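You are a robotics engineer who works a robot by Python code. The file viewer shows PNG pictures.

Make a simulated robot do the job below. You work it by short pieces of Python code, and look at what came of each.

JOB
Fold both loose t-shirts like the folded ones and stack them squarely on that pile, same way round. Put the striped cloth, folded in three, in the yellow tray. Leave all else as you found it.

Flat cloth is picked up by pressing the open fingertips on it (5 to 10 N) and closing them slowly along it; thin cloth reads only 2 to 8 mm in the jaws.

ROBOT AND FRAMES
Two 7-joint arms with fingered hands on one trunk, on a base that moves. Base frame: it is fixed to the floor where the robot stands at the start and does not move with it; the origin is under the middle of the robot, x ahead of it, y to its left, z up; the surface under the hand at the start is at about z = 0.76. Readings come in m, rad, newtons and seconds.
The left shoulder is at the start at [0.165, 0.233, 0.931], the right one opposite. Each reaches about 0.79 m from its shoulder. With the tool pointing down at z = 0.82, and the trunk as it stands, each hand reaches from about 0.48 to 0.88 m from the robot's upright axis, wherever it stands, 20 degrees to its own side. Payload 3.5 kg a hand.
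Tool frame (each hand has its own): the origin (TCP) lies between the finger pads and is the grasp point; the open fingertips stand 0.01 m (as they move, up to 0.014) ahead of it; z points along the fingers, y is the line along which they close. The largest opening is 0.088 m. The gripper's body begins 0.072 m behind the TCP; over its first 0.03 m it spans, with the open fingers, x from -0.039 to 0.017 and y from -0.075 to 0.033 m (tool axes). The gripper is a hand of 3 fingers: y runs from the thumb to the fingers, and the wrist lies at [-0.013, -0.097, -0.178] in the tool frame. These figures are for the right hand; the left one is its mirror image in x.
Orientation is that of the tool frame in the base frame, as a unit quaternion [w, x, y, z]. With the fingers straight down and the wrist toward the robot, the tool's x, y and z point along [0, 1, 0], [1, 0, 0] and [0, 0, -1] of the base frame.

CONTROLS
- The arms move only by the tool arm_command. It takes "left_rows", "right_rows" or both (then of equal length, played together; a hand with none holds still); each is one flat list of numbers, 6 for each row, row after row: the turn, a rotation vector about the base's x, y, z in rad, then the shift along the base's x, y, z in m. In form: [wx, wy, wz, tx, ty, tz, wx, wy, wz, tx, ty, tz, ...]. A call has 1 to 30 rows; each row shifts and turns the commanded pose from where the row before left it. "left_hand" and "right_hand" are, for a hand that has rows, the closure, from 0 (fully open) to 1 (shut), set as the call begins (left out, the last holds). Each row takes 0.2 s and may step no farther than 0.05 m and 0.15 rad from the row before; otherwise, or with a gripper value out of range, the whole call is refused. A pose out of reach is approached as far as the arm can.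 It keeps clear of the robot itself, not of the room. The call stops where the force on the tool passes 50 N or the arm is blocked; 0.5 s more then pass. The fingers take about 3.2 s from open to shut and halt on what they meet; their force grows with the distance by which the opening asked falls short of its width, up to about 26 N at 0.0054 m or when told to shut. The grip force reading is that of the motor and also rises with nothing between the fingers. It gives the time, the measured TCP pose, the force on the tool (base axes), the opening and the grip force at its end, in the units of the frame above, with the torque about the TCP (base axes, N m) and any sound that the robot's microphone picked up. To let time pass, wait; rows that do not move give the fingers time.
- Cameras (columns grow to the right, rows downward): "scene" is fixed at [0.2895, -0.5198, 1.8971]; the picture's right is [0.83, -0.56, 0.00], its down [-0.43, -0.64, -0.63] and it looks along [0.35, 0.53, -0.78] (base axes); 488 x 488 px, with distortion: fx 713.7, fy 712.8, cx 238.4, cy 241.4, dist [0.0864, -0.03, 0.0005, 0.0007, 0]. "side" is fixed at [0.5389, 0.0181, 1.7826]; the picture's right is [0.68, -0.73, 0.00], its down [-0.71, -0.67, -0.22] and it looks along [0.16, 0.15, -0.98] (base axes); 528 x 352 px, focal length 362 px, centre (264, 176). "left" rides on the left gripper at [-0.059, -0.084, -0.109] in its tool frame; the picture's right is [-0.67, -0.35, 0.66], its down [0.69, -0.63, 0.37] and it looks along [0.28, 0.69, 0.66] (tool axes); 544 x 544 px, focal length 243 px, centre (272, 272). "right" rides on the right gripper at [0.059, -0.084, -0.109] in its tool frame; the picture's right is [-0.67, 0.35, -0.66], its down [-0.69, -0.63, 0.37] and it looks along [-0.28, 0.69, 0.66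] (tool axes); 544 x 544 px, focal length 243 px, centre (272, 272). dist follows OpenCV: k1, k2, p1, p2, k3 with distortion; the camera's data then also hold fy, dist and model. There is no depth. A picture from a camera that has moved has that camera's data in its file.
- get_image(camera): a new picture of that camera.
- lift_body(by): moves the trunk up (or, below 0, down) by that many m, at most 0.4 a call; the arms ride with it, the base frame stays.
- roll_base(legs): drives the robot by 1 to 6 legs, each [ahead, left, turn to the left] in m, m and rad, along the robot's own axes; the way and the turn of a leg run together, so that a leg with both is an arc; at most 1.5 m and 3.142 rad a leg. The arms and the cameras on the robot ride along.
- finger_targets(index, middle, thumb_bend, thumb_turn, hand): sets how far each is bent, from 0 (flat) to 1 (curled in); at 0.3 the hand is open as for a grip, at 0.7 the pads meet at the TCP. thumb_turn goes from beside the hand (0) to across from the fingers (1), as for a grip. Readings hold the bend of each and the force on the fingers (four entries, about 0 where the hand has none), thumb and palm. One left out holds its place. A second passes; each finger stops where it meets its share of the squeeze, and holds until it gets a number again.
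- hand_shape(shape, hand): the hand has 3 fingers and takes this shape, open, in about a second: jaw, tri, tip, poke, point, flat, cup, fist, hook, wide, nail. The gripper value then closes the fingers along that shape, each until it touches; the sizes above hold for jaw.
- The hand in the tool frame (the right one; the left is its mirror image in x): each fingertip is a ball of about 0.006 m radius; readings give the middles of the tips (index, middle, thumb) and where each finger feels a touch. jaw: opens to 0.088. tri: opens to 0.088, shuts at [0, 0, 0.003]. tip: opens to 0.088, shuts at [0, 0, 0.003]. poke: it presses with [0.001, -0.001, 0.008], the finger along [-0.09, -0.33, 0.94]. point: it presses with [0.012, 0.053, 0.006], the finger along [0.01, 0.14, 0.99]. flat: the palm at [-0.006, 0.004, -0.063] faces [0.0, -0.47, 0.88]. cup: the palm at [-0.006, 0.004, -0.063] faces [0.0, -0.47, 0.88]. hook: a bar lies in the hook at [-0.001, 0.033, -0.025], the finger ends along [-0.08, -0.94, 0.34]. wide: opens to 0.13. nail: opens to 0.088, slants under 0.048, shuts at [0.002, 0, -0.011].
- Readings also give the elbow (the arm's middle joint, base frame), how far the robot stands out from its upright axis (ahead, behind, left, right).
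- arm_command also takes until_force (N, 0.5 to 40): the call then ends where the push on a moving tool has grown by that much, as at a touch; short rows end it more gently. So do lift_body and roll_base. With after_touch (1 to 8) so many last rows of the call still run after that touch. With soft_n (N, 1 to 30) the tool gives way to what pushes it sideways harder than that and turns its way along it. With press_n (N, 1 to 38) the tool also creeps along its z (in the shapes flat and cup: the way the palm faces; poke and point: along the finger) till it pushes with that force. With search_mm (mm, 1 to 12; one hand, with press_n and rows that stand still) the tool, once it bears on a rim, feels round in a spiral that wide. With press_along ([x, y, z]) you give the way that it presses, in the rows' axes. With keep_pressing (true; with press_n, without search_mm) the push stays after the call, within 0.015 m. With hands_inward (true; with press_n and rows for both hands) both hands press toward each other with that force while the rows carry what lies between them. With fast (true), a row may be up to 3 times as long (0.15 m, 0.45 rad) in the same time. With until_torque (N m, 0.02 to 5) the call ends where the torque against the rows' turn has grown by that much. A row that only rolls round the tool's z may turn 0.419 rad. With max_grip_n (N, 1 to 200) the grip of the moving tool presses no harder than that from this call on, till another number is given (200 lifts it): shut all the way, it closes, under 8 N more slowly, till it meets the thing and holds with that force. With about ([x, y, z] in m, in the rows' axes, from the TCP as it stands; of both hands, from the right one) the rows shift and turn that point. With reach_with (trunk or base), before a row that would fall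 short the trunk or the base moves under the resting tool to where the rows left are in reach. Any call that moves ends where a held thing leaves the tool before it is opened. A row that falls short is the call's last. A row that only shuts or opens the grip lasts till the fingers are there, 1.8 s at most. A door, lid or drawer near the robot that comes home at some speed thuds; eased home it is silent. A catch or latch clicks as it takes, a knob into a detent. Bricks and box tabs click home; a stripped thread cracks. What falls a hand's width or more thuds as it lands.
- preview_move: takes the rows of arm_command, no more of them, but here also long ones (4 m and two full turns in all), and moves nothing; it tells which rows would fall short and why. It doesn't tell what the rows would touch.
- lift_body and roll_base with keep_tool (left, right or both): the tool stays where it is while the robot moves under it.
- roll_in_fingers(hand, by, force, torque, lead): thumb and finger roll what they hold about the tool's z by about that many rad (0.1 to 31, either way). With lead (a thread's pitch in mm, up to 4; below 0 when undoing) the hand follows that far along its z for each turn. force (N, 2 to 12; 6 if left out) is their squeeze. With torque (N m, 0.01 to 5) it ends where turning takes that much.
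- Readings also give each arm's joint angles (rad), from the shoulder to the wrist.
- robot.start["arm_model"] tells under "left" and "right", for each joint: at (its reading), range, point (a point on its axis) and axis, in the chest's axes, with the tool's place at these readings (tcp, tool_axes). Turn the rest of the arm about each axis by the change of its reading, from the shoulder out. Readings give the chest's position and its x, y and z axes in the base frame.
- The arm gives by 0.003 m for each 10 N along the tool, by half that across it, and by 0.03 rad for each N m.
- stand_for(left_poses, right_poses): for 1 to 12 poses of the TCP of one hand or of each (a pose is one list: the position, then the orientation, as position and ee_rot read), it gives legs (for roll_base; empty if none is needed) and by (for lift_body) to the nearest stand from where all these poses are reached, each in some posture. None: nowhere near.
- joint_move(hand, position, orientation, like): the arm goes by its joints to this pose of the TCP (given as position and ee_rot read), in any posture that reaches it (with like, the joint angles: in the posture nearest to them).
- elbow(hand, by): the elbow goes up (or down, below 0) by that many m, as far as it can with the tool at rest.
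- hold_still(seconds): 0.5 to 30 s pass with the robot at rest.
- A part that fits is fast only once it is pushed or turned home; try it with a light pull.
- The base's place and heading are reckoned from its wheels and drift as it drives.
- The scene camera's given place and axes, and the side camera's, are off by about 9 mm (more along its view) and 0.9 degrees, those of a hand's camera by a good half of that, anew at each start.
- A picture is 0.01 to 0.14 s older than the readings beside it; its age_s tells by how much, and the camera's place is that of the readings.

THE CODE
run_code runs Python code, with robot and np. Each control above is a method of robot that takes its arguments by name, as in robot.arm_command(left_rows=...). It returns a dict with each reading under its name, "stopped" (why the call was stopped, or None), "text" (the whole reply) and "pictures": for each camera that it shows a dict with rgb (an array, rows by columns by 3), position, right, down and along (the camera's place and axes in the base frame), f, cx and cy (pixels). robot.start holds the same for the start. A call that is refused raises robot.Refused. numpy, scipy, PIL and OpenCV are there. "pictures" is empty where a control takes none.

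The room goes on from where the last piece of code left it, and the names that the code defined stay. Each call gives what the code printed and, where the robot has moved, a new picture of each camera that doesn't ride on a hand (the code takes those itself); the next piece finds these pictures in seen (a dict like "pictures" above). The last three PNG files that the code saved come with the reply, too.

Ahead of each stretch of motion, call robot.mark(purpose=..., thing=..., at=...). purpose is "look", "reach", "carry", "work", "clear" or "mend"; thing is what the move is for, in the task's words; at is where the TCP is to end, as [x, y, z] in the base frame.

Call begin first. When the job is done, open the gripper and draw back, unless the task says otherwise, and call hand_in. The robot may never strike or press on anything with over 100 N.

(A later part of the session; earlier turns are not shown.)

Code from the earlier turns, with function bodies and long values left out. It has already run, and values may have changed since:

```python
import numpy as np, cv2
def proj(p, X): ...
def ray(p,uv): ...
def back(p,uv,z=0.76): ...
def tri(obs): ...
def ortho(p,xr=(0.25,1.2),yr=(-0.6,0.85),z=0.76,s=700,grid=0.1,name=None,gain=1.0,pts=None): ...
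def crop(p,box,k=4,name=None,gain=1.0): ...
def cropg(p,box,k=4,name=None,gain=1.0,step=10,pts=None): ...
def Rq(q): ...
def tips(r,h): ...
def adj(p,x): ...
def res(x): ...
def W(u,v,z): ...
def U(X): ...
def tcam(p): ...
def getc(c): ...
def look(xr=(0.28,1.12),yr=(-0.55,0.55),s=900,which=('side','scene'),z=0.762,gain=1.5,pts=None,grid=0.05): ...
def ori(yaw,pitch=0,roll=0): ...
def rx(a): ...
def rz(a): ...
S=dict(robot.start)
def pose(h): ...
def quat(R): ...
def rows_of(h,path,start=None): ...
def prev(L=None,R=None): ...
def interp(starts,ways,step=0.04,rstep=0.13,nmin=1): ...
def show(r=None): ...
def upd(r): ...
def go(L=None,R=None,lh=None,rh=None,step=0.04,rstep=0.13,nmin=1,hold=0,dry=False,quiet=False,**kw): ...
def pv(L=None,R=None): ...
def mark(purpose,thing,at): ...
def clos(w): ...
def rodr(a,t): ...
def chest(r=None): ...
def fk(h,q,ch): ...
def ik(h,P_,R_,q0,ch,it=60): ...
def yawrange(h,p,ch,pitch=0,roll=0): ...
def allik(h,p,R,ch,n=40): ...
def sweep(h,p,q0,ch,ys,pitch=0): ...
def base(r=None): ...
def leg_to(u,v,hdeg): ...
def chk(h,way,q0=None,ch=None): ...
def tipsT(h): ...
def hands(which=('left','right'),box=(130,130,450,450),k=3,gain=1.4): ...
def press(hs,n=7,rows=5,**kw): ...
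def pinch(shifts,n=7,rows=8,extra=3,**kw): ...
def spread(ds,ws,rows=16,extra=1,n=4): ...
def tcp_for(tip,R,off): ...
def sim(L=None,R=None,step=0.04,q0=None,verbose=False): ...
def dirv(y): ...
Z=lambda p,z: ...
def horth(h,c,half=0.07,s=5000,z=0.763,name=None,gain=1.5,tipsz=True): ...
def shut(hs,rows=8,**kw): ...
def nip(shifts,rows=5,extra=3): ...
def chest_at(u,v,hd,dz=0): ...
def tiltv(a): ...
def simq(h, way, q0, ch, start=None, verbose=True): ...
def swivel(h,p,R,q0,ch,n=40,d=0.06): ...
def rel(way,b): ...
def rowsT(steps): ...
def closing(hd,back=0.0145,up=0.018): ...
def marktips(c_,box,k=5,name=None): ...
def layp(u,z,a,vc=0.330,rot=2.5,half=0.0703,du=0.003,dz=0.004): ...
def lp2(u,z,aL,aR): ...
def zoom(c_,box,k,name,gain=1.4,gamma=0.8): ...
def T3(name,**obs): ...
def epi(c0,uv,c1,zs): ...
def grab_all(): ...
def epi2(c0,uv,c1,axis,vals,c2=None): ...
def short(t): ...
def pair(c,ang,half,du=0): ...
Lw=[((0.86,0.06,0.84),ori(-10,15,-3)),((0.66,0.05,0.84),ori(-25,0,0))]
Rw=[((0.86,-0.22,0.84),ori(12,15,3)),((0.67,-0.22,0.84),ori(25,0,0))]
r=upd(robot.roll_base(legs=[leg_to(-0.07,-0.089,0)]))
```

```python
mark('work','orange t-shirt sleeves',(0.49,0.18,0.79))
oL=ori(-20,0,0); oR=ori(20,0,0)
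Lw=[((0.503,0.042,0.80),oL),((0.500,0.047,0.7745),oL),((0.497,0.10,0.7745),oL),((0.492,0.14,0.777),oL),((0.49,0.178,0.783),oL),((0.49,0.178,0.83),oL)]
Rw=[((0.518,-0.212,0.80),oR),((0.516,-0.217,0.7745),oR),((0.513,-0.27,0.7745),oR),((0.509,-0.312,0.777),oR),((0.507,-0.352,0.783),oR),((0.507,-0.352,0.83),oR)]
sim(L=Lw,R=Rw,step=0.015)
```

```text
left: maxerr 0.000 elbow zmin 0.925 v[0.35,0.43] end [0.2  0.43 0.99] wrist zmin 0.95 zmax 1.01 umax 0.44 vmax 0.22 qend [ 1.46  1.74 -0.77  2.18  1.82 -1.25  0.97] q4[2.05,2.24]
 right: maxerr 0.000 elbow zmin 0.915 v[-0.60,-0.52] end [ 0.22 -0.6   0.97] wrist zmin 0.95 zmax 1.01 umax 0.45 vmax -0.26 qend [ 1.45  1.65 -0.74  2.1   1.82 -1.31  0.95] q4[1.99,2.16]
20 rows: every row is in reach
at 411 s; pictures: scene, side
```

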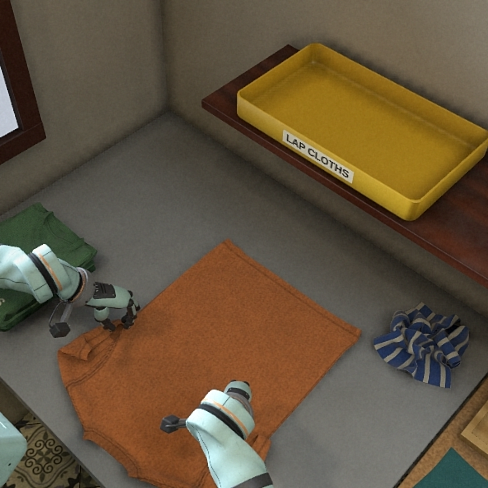

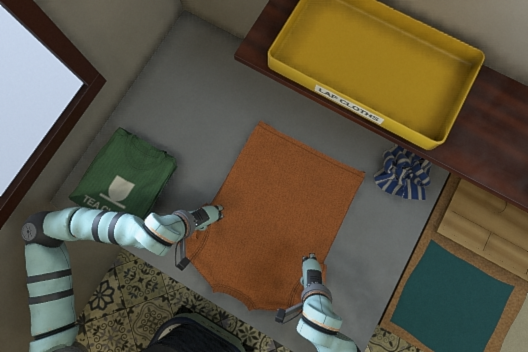

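```python
def brushway(oL0,oL1,oR0,oR1):
    Lw=[((0.503,0.042,0.80),oL0),((0.500,0.047,0.7755),oL0),((0.497,0.10,0.7755),oL1),((0.492,0.14,0.778),oL1),((0.49,0.178,0.784),oL1),((0.49,0.178,0.83),oL1)]
    Rw=[((0.518,-0.212,0.80),oR0),((0.516,-0.217,0.7755),oR0),((0.513,-0.27,0.7755),oR1),((0.509,-0.312,0.778),oR1),((0.507,-0.352,0.784),oR1),((0.507,-0.352,0.83),oR1)]
    return Lw,Rw
for a in [(ori(-8,-12,5),ori(0,-14,15)),(ori(-5,-14,10),ori(5,-14,22))]:
    Lw,Rw=brushway(a[0],a[1],ori(8,-10,-5),ori(0,-10,-12)); sim(L=Lw,R=Rw,step=0.015)
    print([np.round(a[1]@np.array(t),4) for t in S['left_fingertips']])
```

```text
left: maxerr 0.000 elbow zmin 0.955 v[0.32,0.38] end [0.28 0.38 1.  ] wrist zmin 0.97 zmax 1.02 umax 0.45 vmax 0.14 qend [ 1.92  1.46 -1.18  2.08  2.04 -2.03  1.69] q4[2.02,2.12]
 right: maxerr 0.000 elbow zmin 0.945 v[-0.56,-0.48] end [ 0.28 -0.56  0.99] wrist zmin 0.97 zmax 1.02 umax 0.46 vmax -0.22 qend [ 1.84  1.45 -1.09  2.05  1.93 -1.94  1.6 ] q4[1.97,2.08]
20 rows: every row is in reach
[array([ 0.011 , -0.0027, -0.0072]), array([ 0.011 ,  0.0099, -0.0035]), array([-0.0122, -0.0002,  0.0005])]
 left: maxerr 0.000 elbow zmin 0.957 v[0.30,0.36] end [0.3  0.36 1.01] wrist zmin 0.96 zmax 1.02 umax 0.45 vmax 0.11 qend [ 2.05  1.38 -1.33  2.06  2.1  -2.19  1.88] q4[1.97,2.09]
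 right: maxerr 0.000 elbow zmin 0.945 v[-0.56,-0.48] end [ 0.28 -0.56  0.99] wrist zmin 0.97 zmax 1.02 umax 0.46 vmax -0.22 qend [ 1.84  1.45 -1.09  2.05  1.93 -1.94  1.6 ] q4[1.97,2.08]
20 rows: every row is in reach
[array([ 0.0111, -0.0009, -0.0075]), array([ 0.0101,  0.0112, -0.0022]), array([-0.0122, -0.0014,  0.0005])]
at 411 s; pictures: scene, side
```

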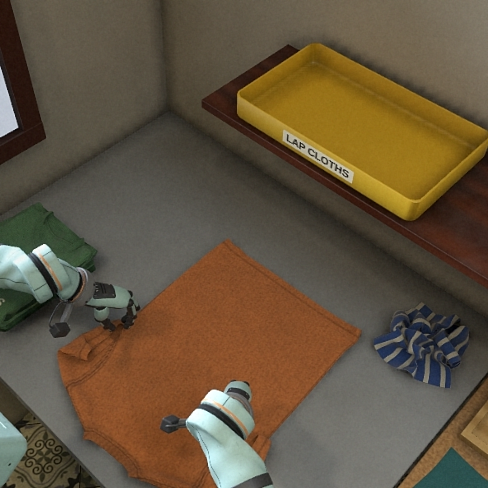

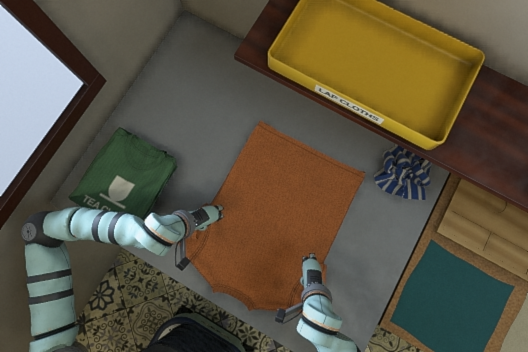

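```python
Lw,Rw=brushway(ori(-8,-12,5),ori(0,-14,15),ori(8,-10,-5),ori(0,-10,-12))
Lw=[(np.array(p)+np.array([-0.012,0,0.0005]),R) for p,R in Lw]; Rw=[(np.array(p)+np.array([-0.012,0,0]),R) for p,R in Rw]
go(L=Lw,R=Rw,step=0.014)
look((0.33,0.93),(-0.42,0.25),s=1600,which=('side',))
hands(box=(0,0,544,544),k=2)
```

```text
t=416.2 stopped=None
 left: p=[0.4777 0.1781 0.8311] F=[0.4 1.7 0.3] w=0.0121 g=0.0 ff=[0.2, 0.0, 0.1, 0.1, 0.0, 0.1] elb=[0.275 0.385 1.007] q=[ 1.96  1.5  -1.2   2.14  2.07 -2.04  1.72]
 right: p=[ 0.4945 -0.3515  0.8304] F=[-0.  -1.   0.5] w=0.0123 g=0.1 ff=[0.0, 0.0, 0.1, 0.0, 0.0, 0.0] elb=[ 0.267 -0.562  0.995] q=[ 1.87  1.49 -1.1   2.12  1.96 -1.94  1.64] ["left joints allow a turn about the tool's z of: [1.571, -1.396]", "right joints allow a turn about the tool's z of: [1.571, -1.745]", 'stops so far: 1']
at 416 s; pictures: scene, side, o_side.png, h_left.png, h_right.png
```

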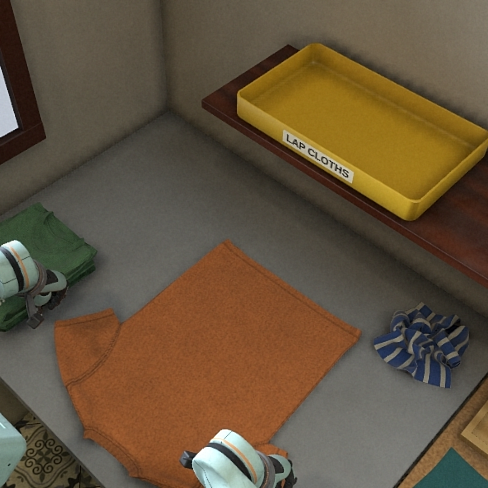

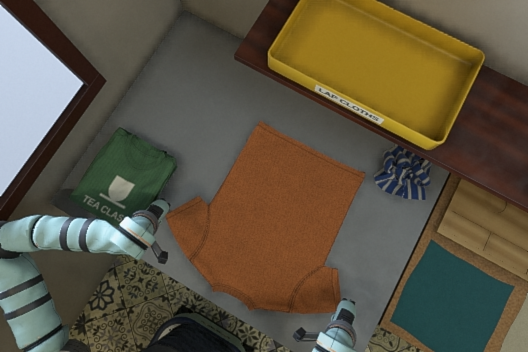

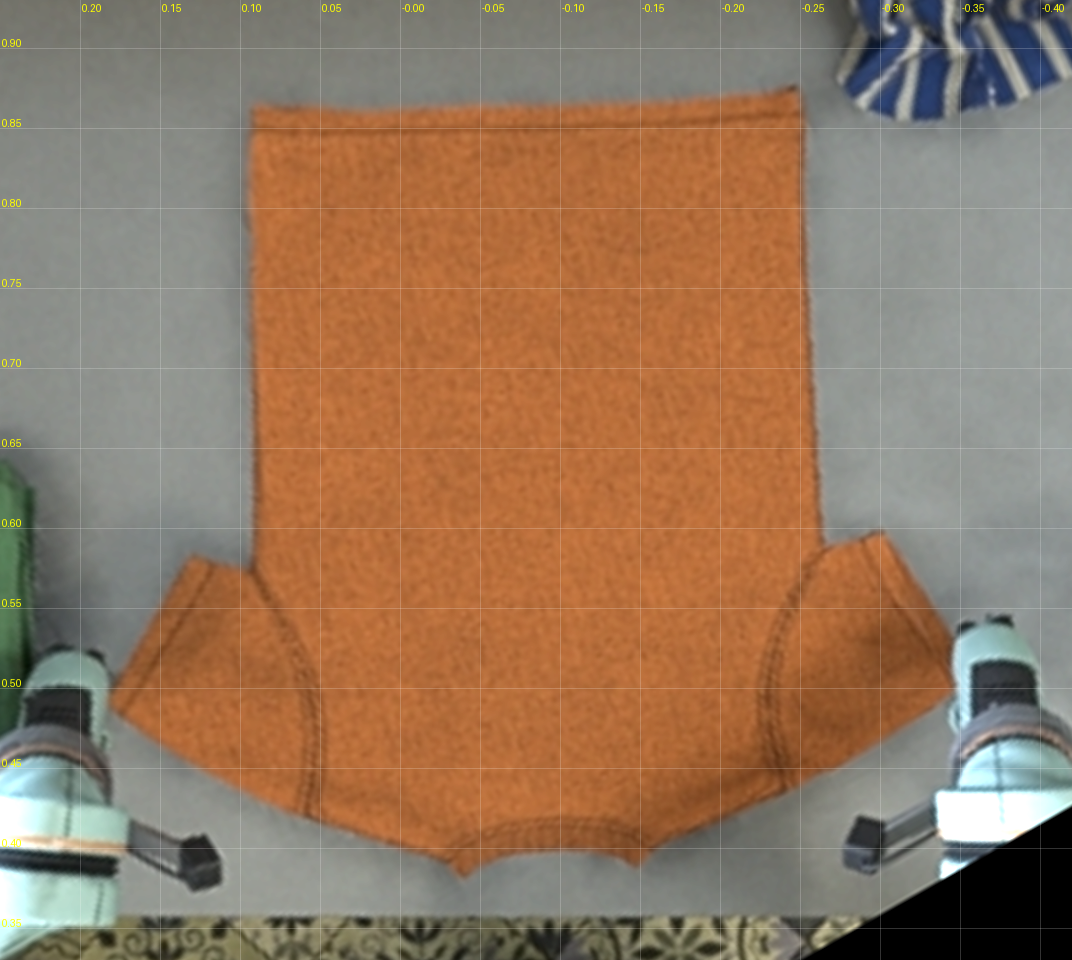

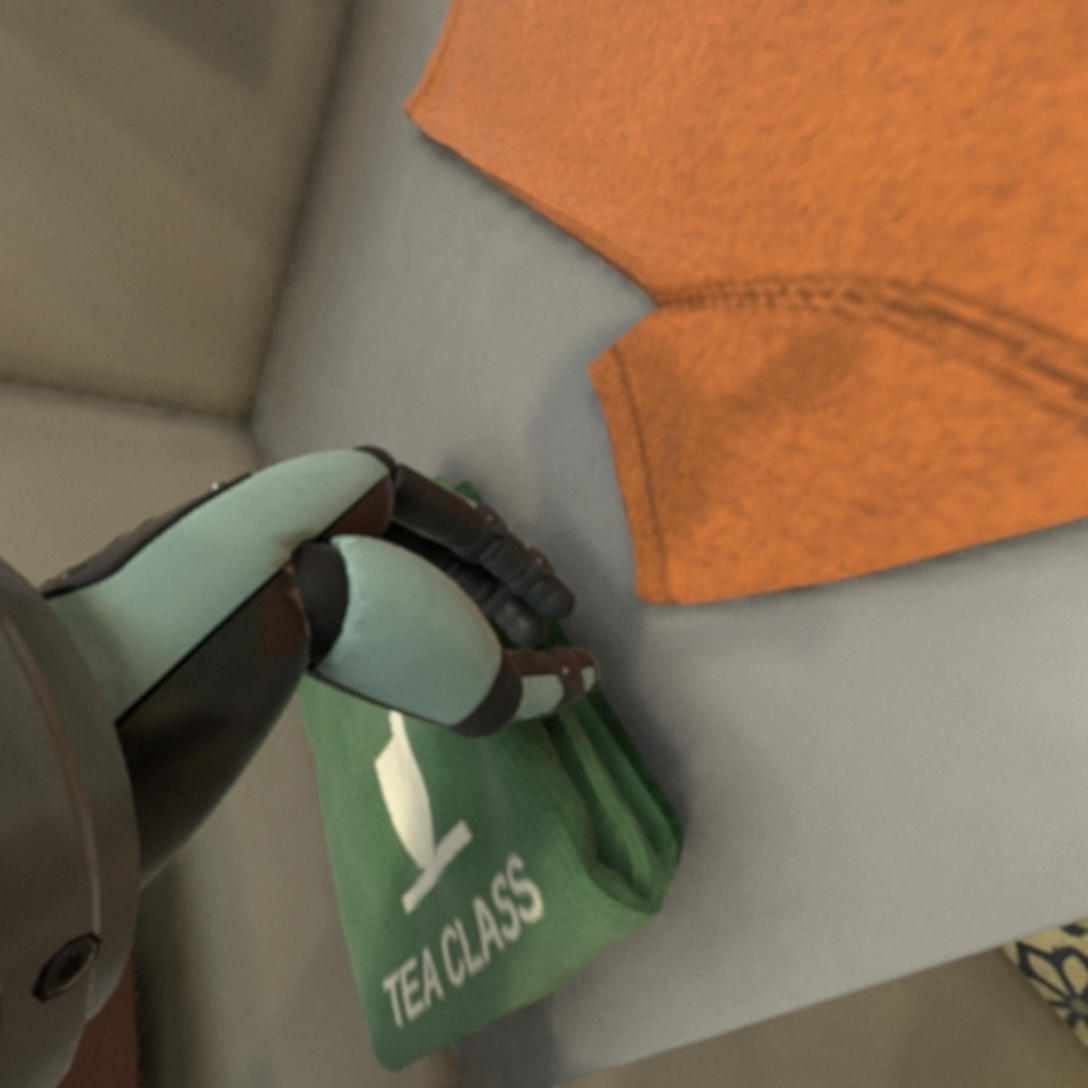

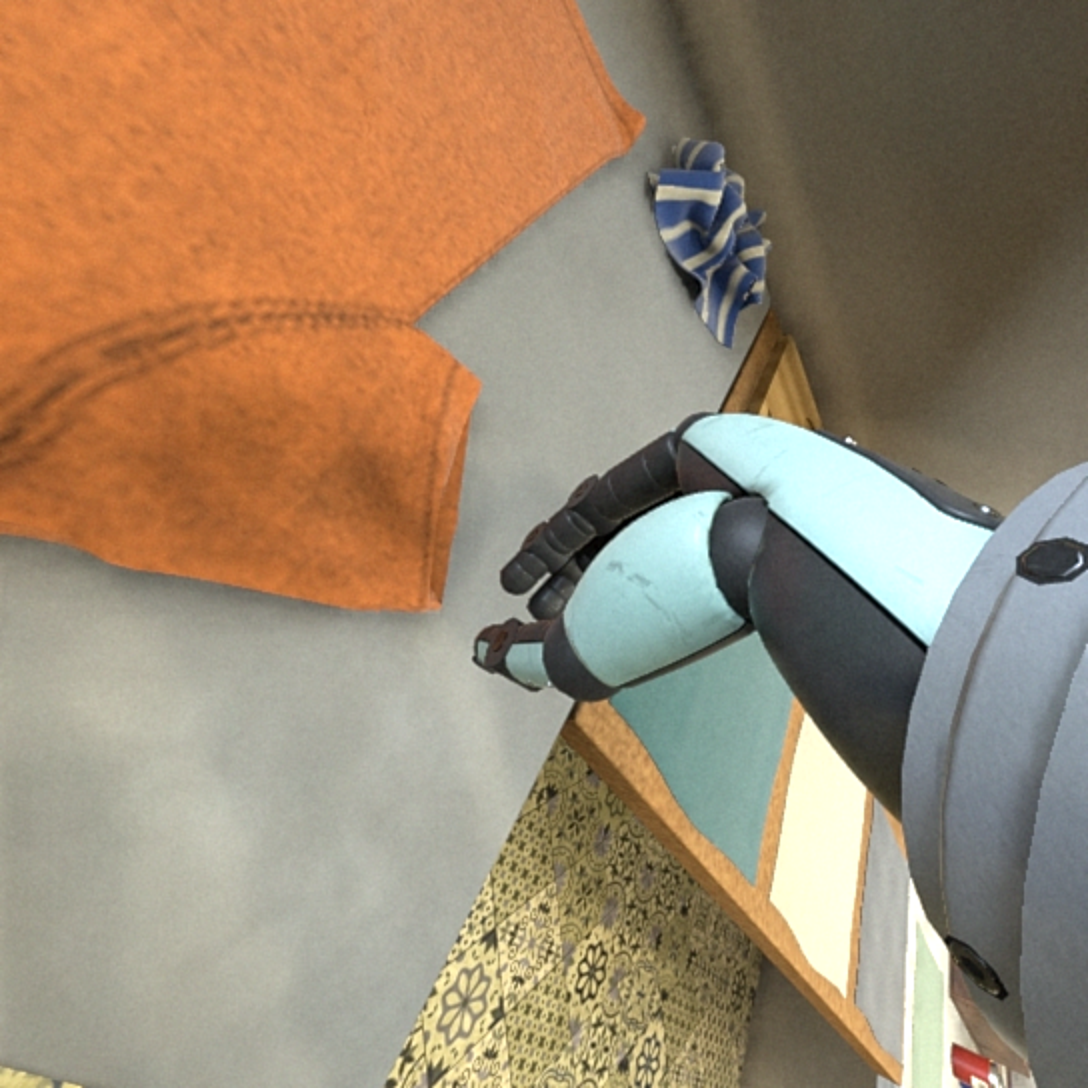

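```python
bF=(0.072,-0.088,0); c2=chest_at(*bF)
oLg=ori(-88,3,18); oRg=ori(60,0,0)
print([np.round(oLg@np.array(t),4) for t in [[-0.005,0.02,0.004],[0.009,0.02,0.004],[0,-0.02,0.002]]])
gL=np.array([0.843,0.077,0.7715]); gR=np.array([0.537,0.157,0.7715])-0.015*dirv(60)
Lw=[((0.76,0.13,0.86),ori(-45,0,15)),(Z(gL,0.80),oLg),(gL,oLg),((0.845,0.02,0.812),ori(-88,-8,20)),((0.846,-0.027,0.79),ori(-88,-15,22))]
Rw=[((0.58,-0.10,0.86),ori(35,0,0)),(Z(gR,0.80),oRg),(gR,oRg),((0.525,0.01,0.865),ori(80,10,0)),((0.527,-0.115,0.80),ori(100,22,0))]
simq('left',Lw,S['left_joint angles'],c2); simq('right',Rw,S['right_joint angles'],c2)
print(short(prev(rel(Lw,bF),rel(Rw,bF))))
# mirrored side
Rw_=[((0.78,-0.28,0.86),ori(45,0,-15)),((0.853,-0.236,0.7715),ori(92,3,-18)),((0.85,-0.18,0.812),ori(92,-8,-20)),((0.85,-0.13,0.79),ori(92,-15,-22))]
Lw_=[((0.58,-0.08,0.86),ori(-35,0,0)),((0.543,-0.313,0.7715),ori(-62,0,0)),((0.533,-0.18,0.865),ori(-80,10,0)),((0.53,-0.06,0.80),ori(-100,22,0))]
simq('left',Lw_,S['left_joint angles'],c2); simq('right',Rw_,S['right_joint angles'],c2)
print(short(prev(rel(Lw_,bF),rel(Rw_,bF))))
```

```text
[array([-0.0031, -0.0203, -0.0043]), array([ 0.0102, -0.0198, -0.    ]), array([ 0.0002,  0.0199, -0.0029])]
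   left: err 0.000 elb z[0.89,1.00] v[0.16,0.38] end [0.54 0.16 0.93] wrist vmax 0.18 end [0.78 0.02 0.98] q [ 1.91  0.54 -0.94  0.81  1.8  -1.48 -0.56]
   right: err 0.000 elb z[0.80,1.00] v[-0.55,-0.23] end [ 0.45 -0.49  0.8 ] wrist vmax 0.05 end [ 0.57 -0.27  0.93] q [ 1.21  0.91 -0.48  2.11  2.21 -1.36 -0.14]
every row is in reach
   left: err 0.000 elb z[0.80,1.01] v[0.06,0.38] end [0.45 0.32 0.8 ] wrist vmax 0.12 end [0.57 0.09 0.93] q [ 1.23  0.89 -0.5   2.09  2.2  -1.36 -0.14]
   right: err 0.000 elb z[0.89,0.99] v[-0.55,-0.31] end [ 0.54 -0.31  0.93] wrist vmax -0.18 end [ 0.79 -0.18  0.98] q [ 1.92  0.49 -0.89  0.71  1.81 -1.5  -0.67]
every row is in reach
at 416 s; pictures: scene, side
```

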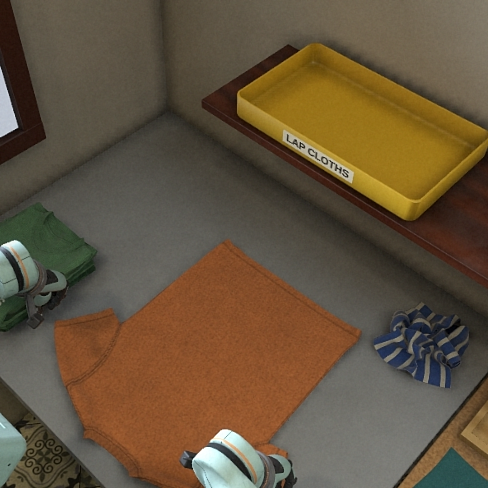

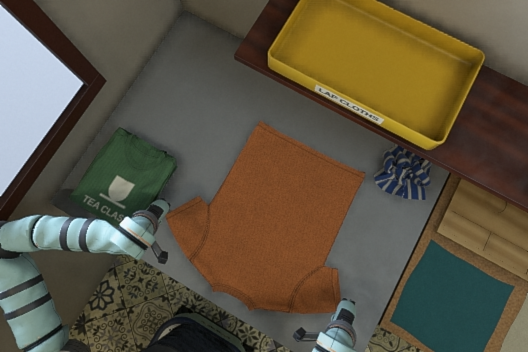

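```python
mark('reach','orange t-shirt left side',(0.843,0.077,0.772))
r=upd(robot.roll_base(legs=[leg_to(0.072,-0.088,0)])); show(r); print(base())
Lw=[((0.74,0.13,0.86),ori(-40,-3,16)),(Z(gL,0.795),oLg)]
Rw=[((0.60,-0.10,0.86),ori(32,-5,-5)),(Z(gR,0.795),oRg)]
sim(L=Lw,R=Rw)
```

```text
t=418.2 stopped=None
 left: p=[0.6064 0.1863 0.8317] F=[0.7 0.7 0.5] w=0.0121 g=0.1 ff=[0.0, 0.1, 0.0, 0.0, 0.0, 0.0] elb=[0.4   0.391 1.007] q=[ 1.96  1.5  -1.2   2.14  2.07 -2.04  1.72]
 right: p=[ 0.63   -0.3436  0.831 ] F=[-0.6 -0.7  1.1] w=0.0123 g=0.0 ff=[0.0, 0.0, 0.1, 0.0, 0.0, 0.1] elb=[ 0.406 -0.557  0.995] q=[ 1.87  1.49 -1.1   2.12  1.95 -1.94  1.64] ['stops so far: 1']
(np.float64(0.06891050666585553), np.float64(-0.07951095566684555), np.float64(0.2718039650874279))
 left: maxerr 0.000 elbow zmin 0.905 v[0.24,0.38] end [0.52 0.24 0.91] wrist zmin 0.96 zmax 1.04 umax 0.80 vmax 0.18 qend [ 1.76  0.73 -0.68  0.75  2.14 -1.59 -0.9 ] q4[0.75,2.07]
 right: maxerr 0.000 elbow zmin 0.907 v[-0.54,-0.22] end [ 0.52 -0.22  0.91] wrist zmin 0.97 zmax 1.05 umax 0.56 vmax 0.05 qend [ 1.95  0.2  -1.07  1.59  1.5  -1.58  1.2 ] q4[1.59,2.11]
14 rows: every row is in reach
at 418 s; pictures: scene, side
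```

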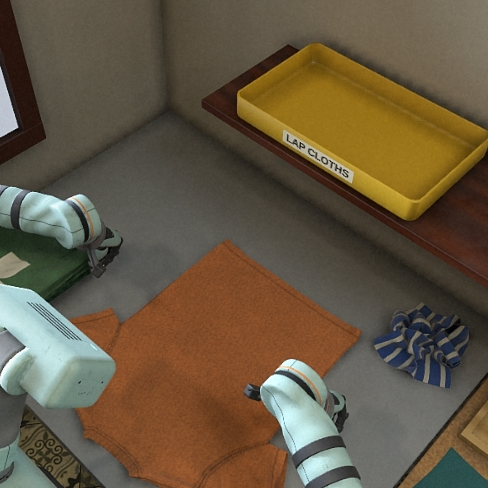

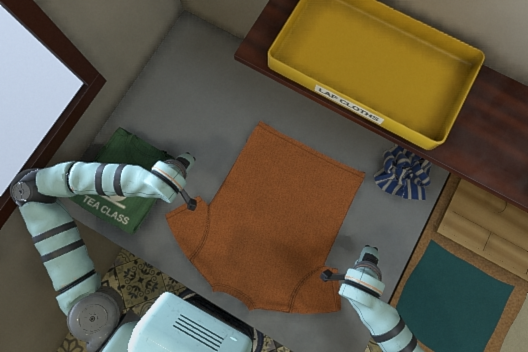

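```python
go(L=Lw,R=Rw,lh=clos(0.028),rh=clos(0.028))
horth('left',(0.845,0.07),name='a.png'); horth('right',(0.53,0.14),name='b.png')
print(tipsT('left'),tipsT('right'))
```

```text
t=422.3 stopped=None
 left: p=[0.8437 0.0779 0.7948] F=[-0.5  0.4  0.9] w=0.0277 g=0.0 ff=[0.0, 0.0, 0.0, 0.0, 0.1, 0.1] elb=[0.519 0.241 0.905] q=[ 1.75  0.75 -0.66  0.79  2.14 -1.6  -0.86]
 right: p=[0.5302 0.1437 0.7946] F=[-1.9 -0.1  0.9] w=0.0282 g=0.0 ff=[0.1, 0.0, 0.0, 0.1, 0.0, 0.0] elb=[ 0.523 -0.226  0.913] q=[ 1.96  0.21 -1.08  1.62  1.5  -1.58  1.23] ["left joints allow a turn about the tool's z of: [0.175, -2.094]", "right joints allow a turn about the tool's z of: [0.524, -1.396]", 'stops so far: 1']
[[0.8403 0.0569 0.7896]
 [0.8539 0.0584 0.7951]
 [0.844  0.0982 0.7921]] [[0.5359 0.1642 0.7918]
 [0.5479 0.1565 0.7927]
 [0.5193 0.1253 0.7928]]
at 422 s; pictures: scene, side, a.png, b.png
```

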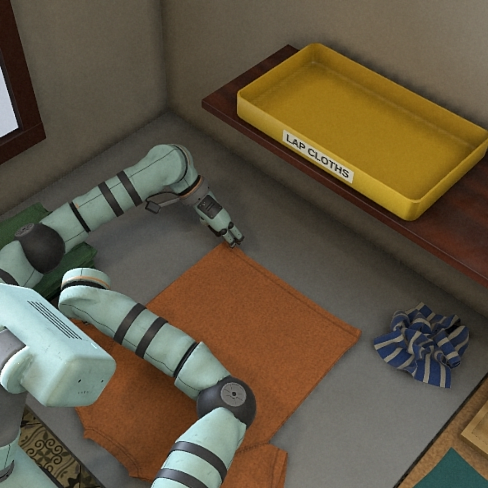

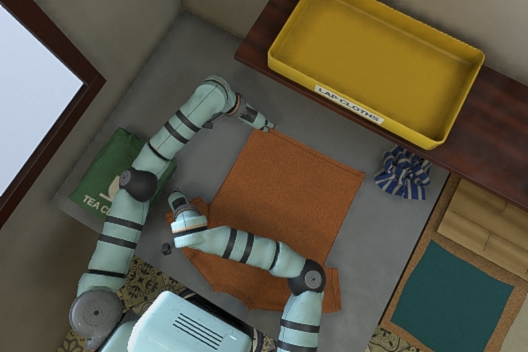

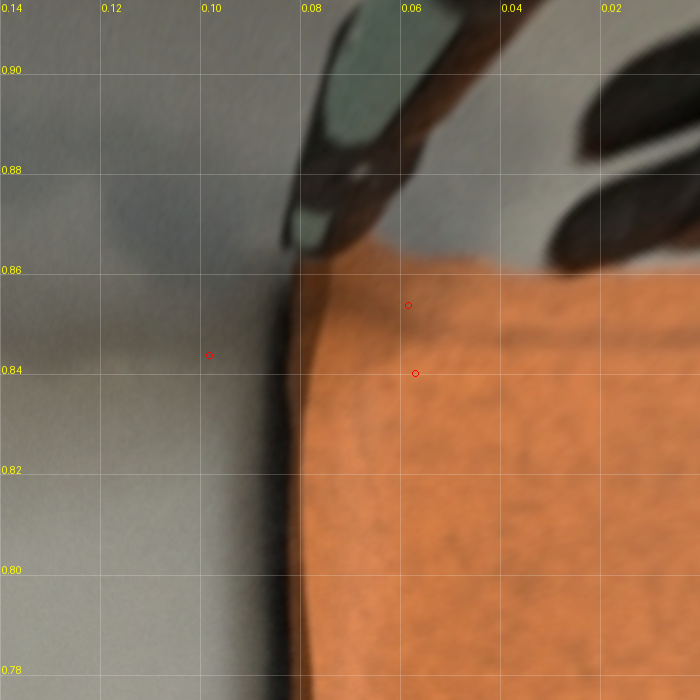

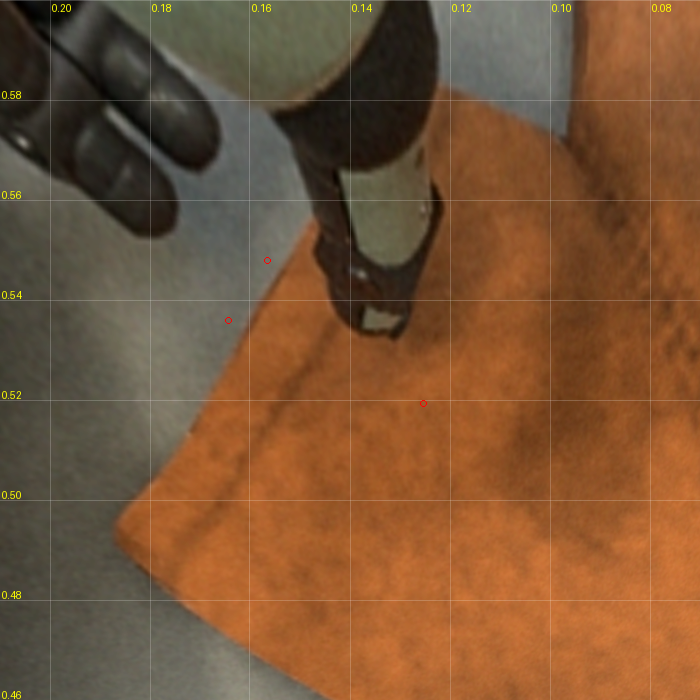

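```python
r=upd(robot.elbow(hand='right',by=0.08))
gL=np.array([0.840,0.075,0.7725]); gR=np.array([0.5305,0.1445,0.7715])
go(L=[(gL,oLg)],R=[(gR,oRg)],step=0.008,press_n=7,press_along=[0,0,-1],hold=3)
print(tipsT('left'),tipsT('right'))
pinch({'left':0.011*dirv(-88),'right':-0.011*dirv(60)})
print(tipsT('left'),tipsT('right'))
hands(box=(120,170,420,470),k=3)
```

```text
t=424.7 stopped=None
 left: p=[0.8401 0.0747 0.7724] F=[-0.2 -0.4  1.5] w=0.0277 g=0.1 ff=[0.0, 0.0, 0.0, 0.1, 0.1, 0.0] elb=[0.516 0.245 0.891] q=[ 1.69  0.75 -0.66  0.84  2.1  -1.54 -0.88]
 right: p=[0.5306 0.1444 0.771 ] F=[-1.8 -1.4  6.7] w=0.0284 g=0.0 ff=[0.1, 0.0, 0.0, 0.0, 0.1, 0.1] elb=[ 0.523 -0.231  0.975] q=[ 2.17  0.29 -1.38  1.62  1.52 -1.21  1.23] ["left joints allow a turn about the tool's z of: [0.175, -1.92]", "right joints allow a turn about the tool's z of: [0.524, -1.396]", 'stops so far: 1']
[[0.8368 0.0538 0.7671]
 [0.8503 0.0552 0.7727]
 [0.8404 0.095  0.7697]] [[0.5362 0.165  0.7682]
 [0.5483 0.1574 0.769 ]
 [0.5201 0.1268 0.7697]]
t=427.2 stopped=None
 left: p=[0.8405 0.0638 0.7721] F=[ 0.5 -0.4  6.7] w=0.0000 g=25.8 ff=[0.0, 0.1, 0.0, 0.0, 0.0, 0.1] elb=[0.517 0.239 0.89 ] q=[ 1.7   0.73 -0.67  0.83  2.08 -1.53 -0.87]
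 right: p=[0.5254 0.1351 0.7716] F=[-1.6  0.5  7.1] w=0.0000 g=26.1 ff=[0.0, 1.4, 0.0, 0.0, 0.1, 0.1] elb=[ 0.525 -0.24   0.976] q=[ 2.16  0.32 -1.38  1.67  1.52 -1.22  1.26] ["left joints allow a turn about the tool's z of: [0.175, -1.92]", "right joints allow a turn about the tool's z of: [0.524, -1.571]", 'stops so far: 1']
[[0.837  0.0642 0.7678]
 [0.851  0.0666 0.7728]
 [0.843  0.0722 0.769 ]] [[0.5226 0.1391 0.7671]
 [0.5352 0.1317 0.7667]
 [0.5229 0.1276 0.7685]]
at 428 s; pictures: scene, side, h_left.png, h_right.png
```

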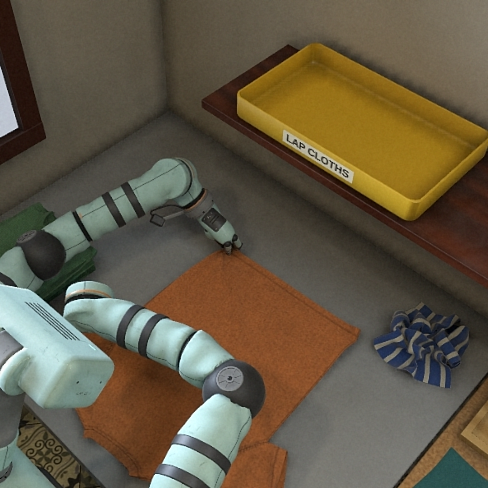

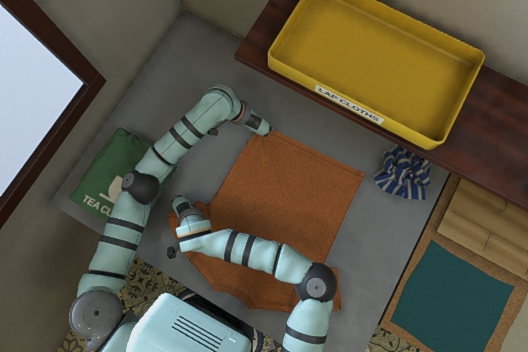

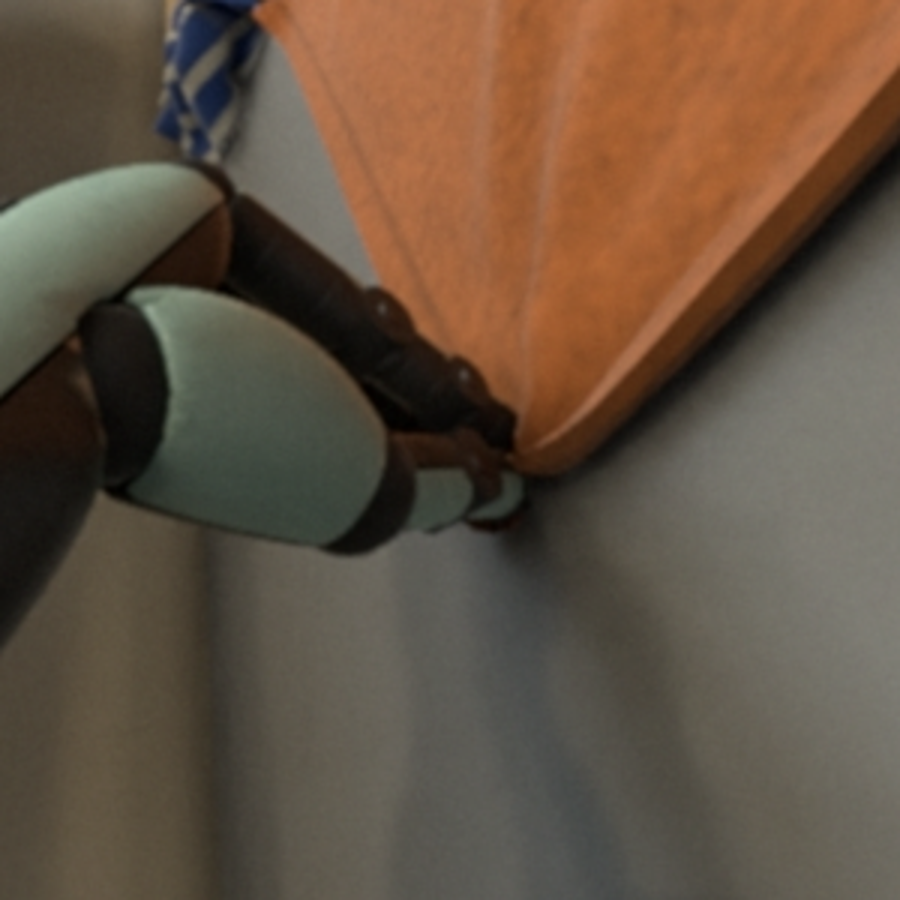

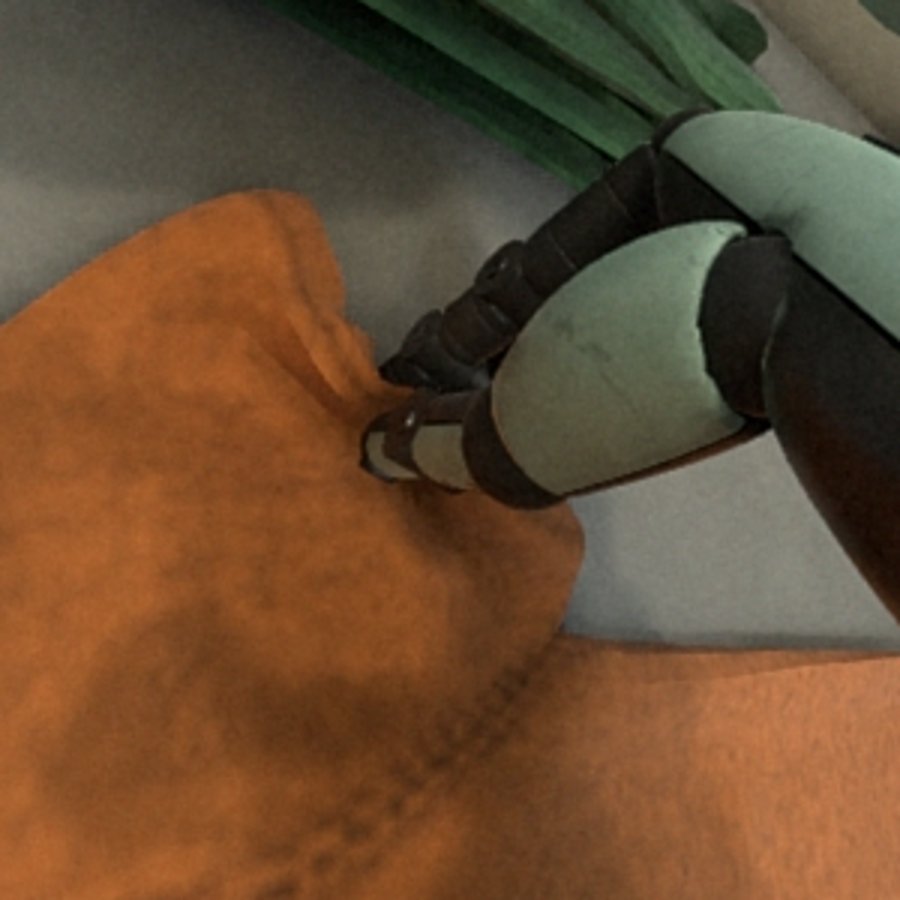

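```python
mark('work','orange t-shirt left side',(0.843,-0.015,0.79))
Lw=[((0.8405,0.060,0.787),ori(-88,3,18)),((0.841,0.042,0.803),ori(-88,-2,19)),((0.842,0.018,0.808),ori(-88,-8,20)),((0.843,0.0,0.803),ori(-88,-12,21)),((0.843,-0.010,0.795),ori(-88,-15,22))]
Rw=[((0.525,0.122,0.805),ori(62,0,0)),((0.524,0.075,0.848),ori(68,2,0)),((0.524,0.01,0.862),ori(76,5,0)),((0.526,-0.055,0.843),ori(86,9,0)),((0.527,-0.093,0.812),ori(94,12,0))]
sim(L=Lw,R=Rw,step=0.018)
```

```text
left: maxerr 0.000 elbow zmin 0.896 v[0.17,0.23] end [0.53 0.17 0.93] wrist zmin 0.95 zmax 0.99 umax 0.80 vmax 0.17 qend [ 1.9   0.56 -0.9   0.81  1.8  -1.51 -0.57] q4[0.77,0.82]
 right: maxerr 0.000 elbow zmin 0.915 v[-0.50,-0.25] end [ 0.47 -0.5   0.92] wrist zmin 0.97 zmax 1.03 umax 0.55 vmax 0.04 qend [ 1.64  1.1  -0.94  2.14  2.11 -1.07 -0.  ] q4[1.67,2.15]
17 rows: every row is in reach
at 428 s; pictures: scene, side
```

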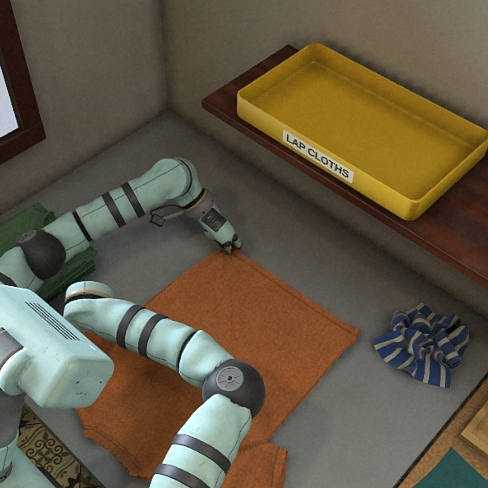

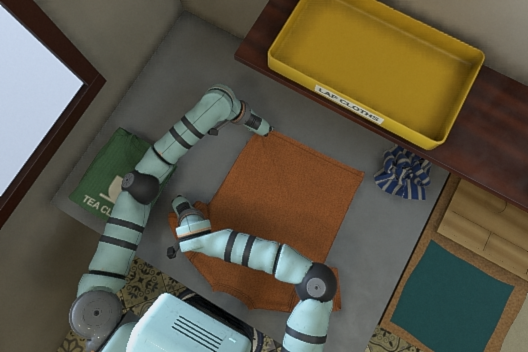

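```python
go(L=Lw,R=Rw,step=0.018)
look((0.33,0.93),(-0.42,0.25),s=1600)
hands(('left',),box=(0,0,544,544),k=2)
```

```text
t=433.5 stopped=None
 left: p=[ 0.8438 -0.0114  0.7915] F=[-0.4  0.8  1.6] w=0.0000 g=26.1 ff=[0.1, 0.1, 0.0, 0.0, 0.0, 0.0] elb=[0.533 0.178 0.924] q=[ 1.88  0.58 -0.88  0.87  1.78 -1.52 -0.54]
 right: p=[ 0.527  -0.0934  0.8086] F=[-0.7 -0.4 -0.1] w=0.0000 g=26.0 ff=[0.0, 0.0, 0.1, 0.1, 0.0, 0.0] elb=[ 0.476 -0.497  0.915] q=[ 1.64  1.1  -0.93  2.16  2.1  -1.08  0.03] ["left joints allow a turn about the tool's z of: [0.175, -2.618]", "right joints allow a turn about the tool's z of: [2.443, -1.222]", 'stops so far: 1']
at 434 s; pictures: scene, side, o_side.png, o_scene.png, h_left.png
```

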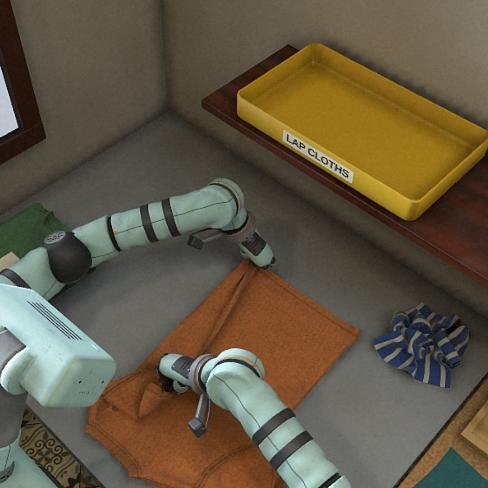

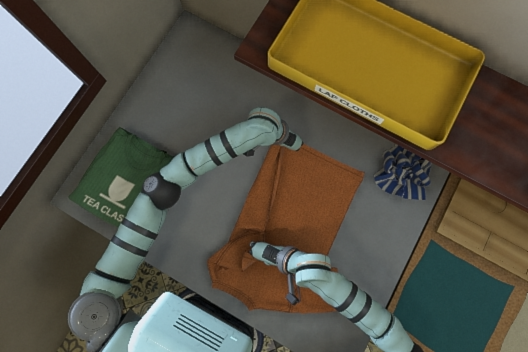

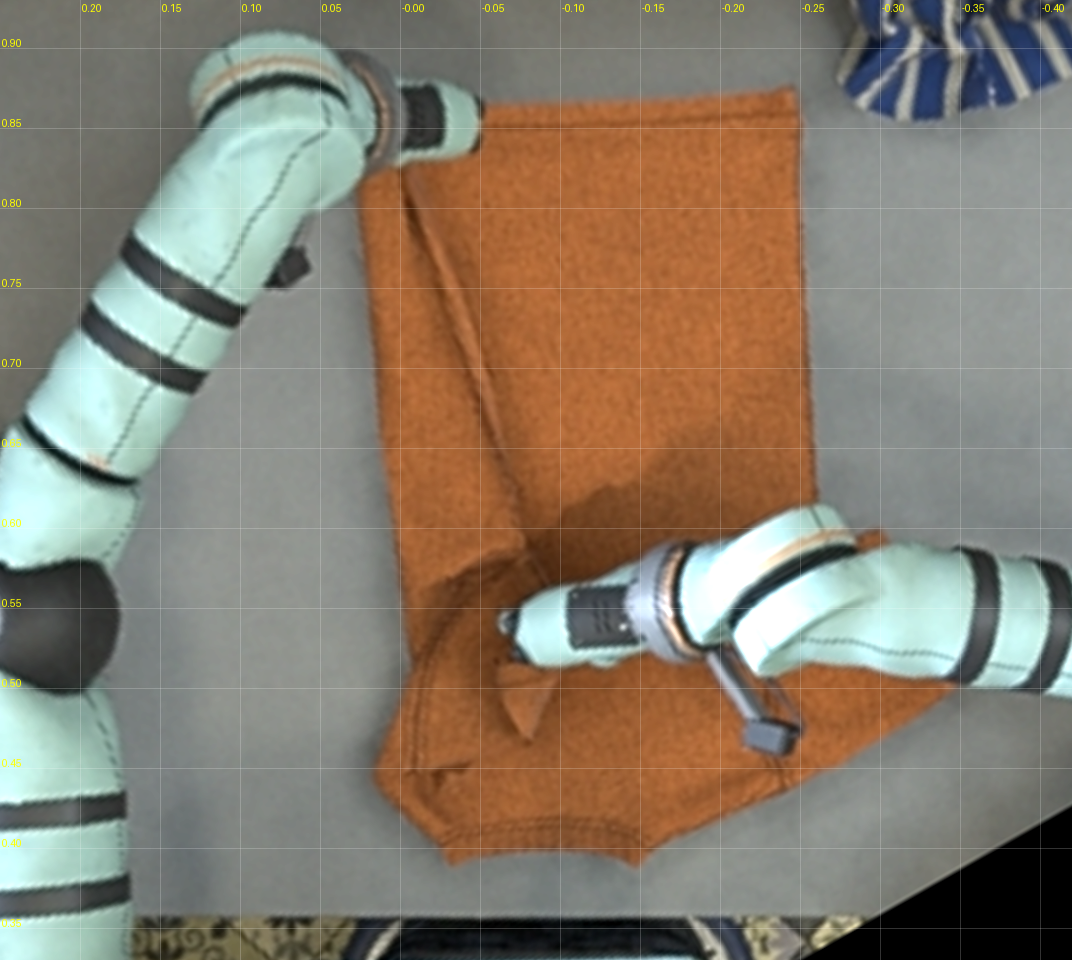

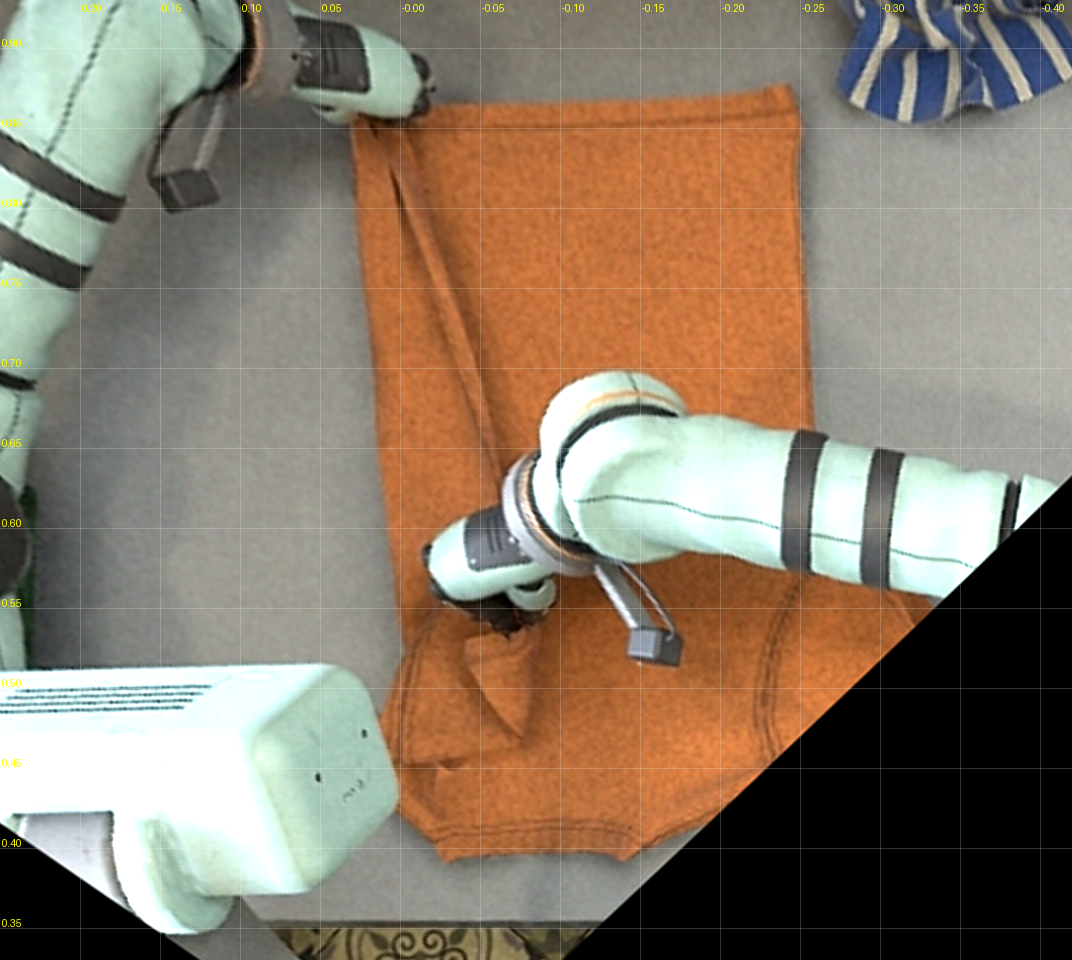

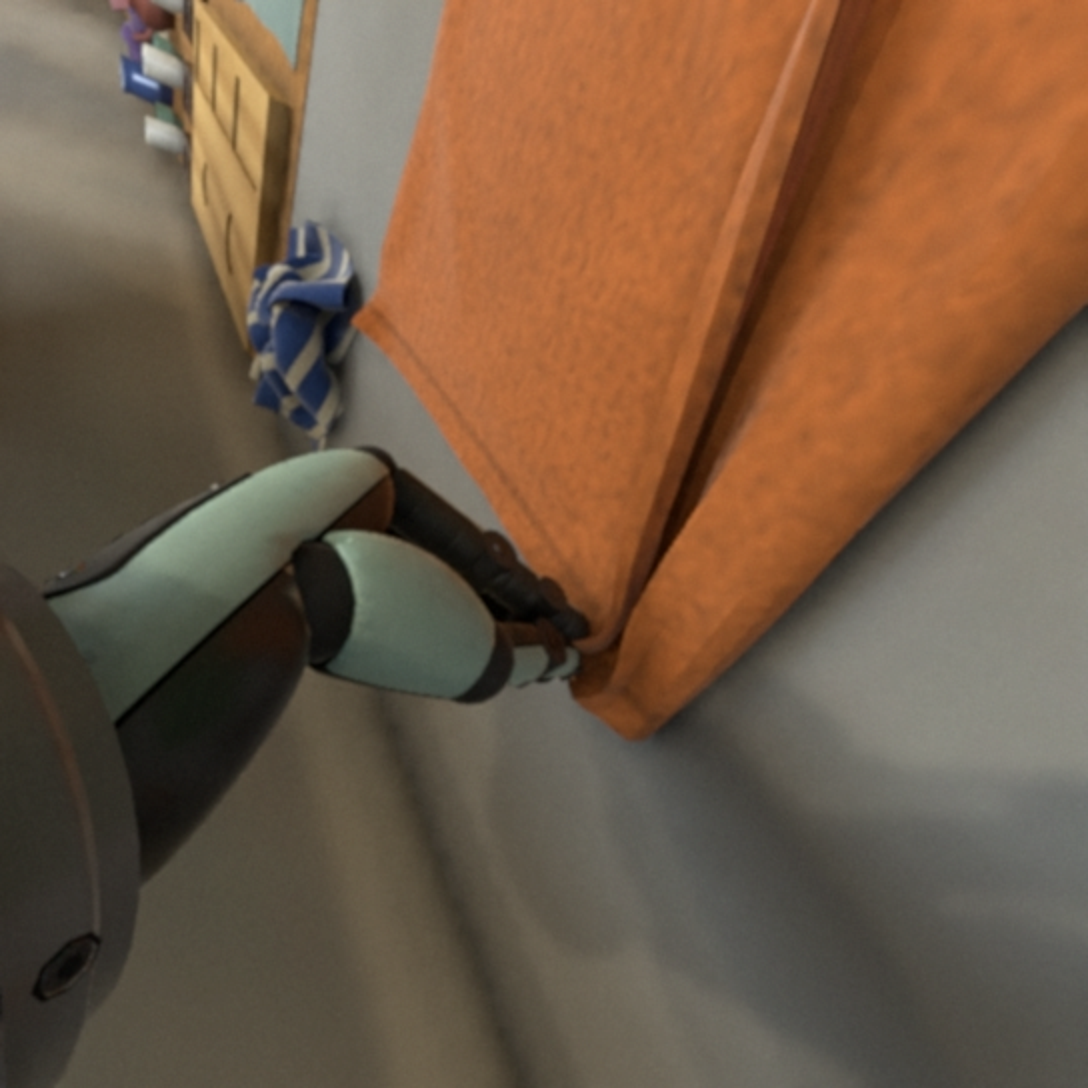

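```python
hands(('right',),box=(0,100,444,544),k=2)
zoom('scene',(70,330,230,470),7,'a.png',gain=1.3)
```

```text
at 434 s; pictures: h_right.png, a.png
```

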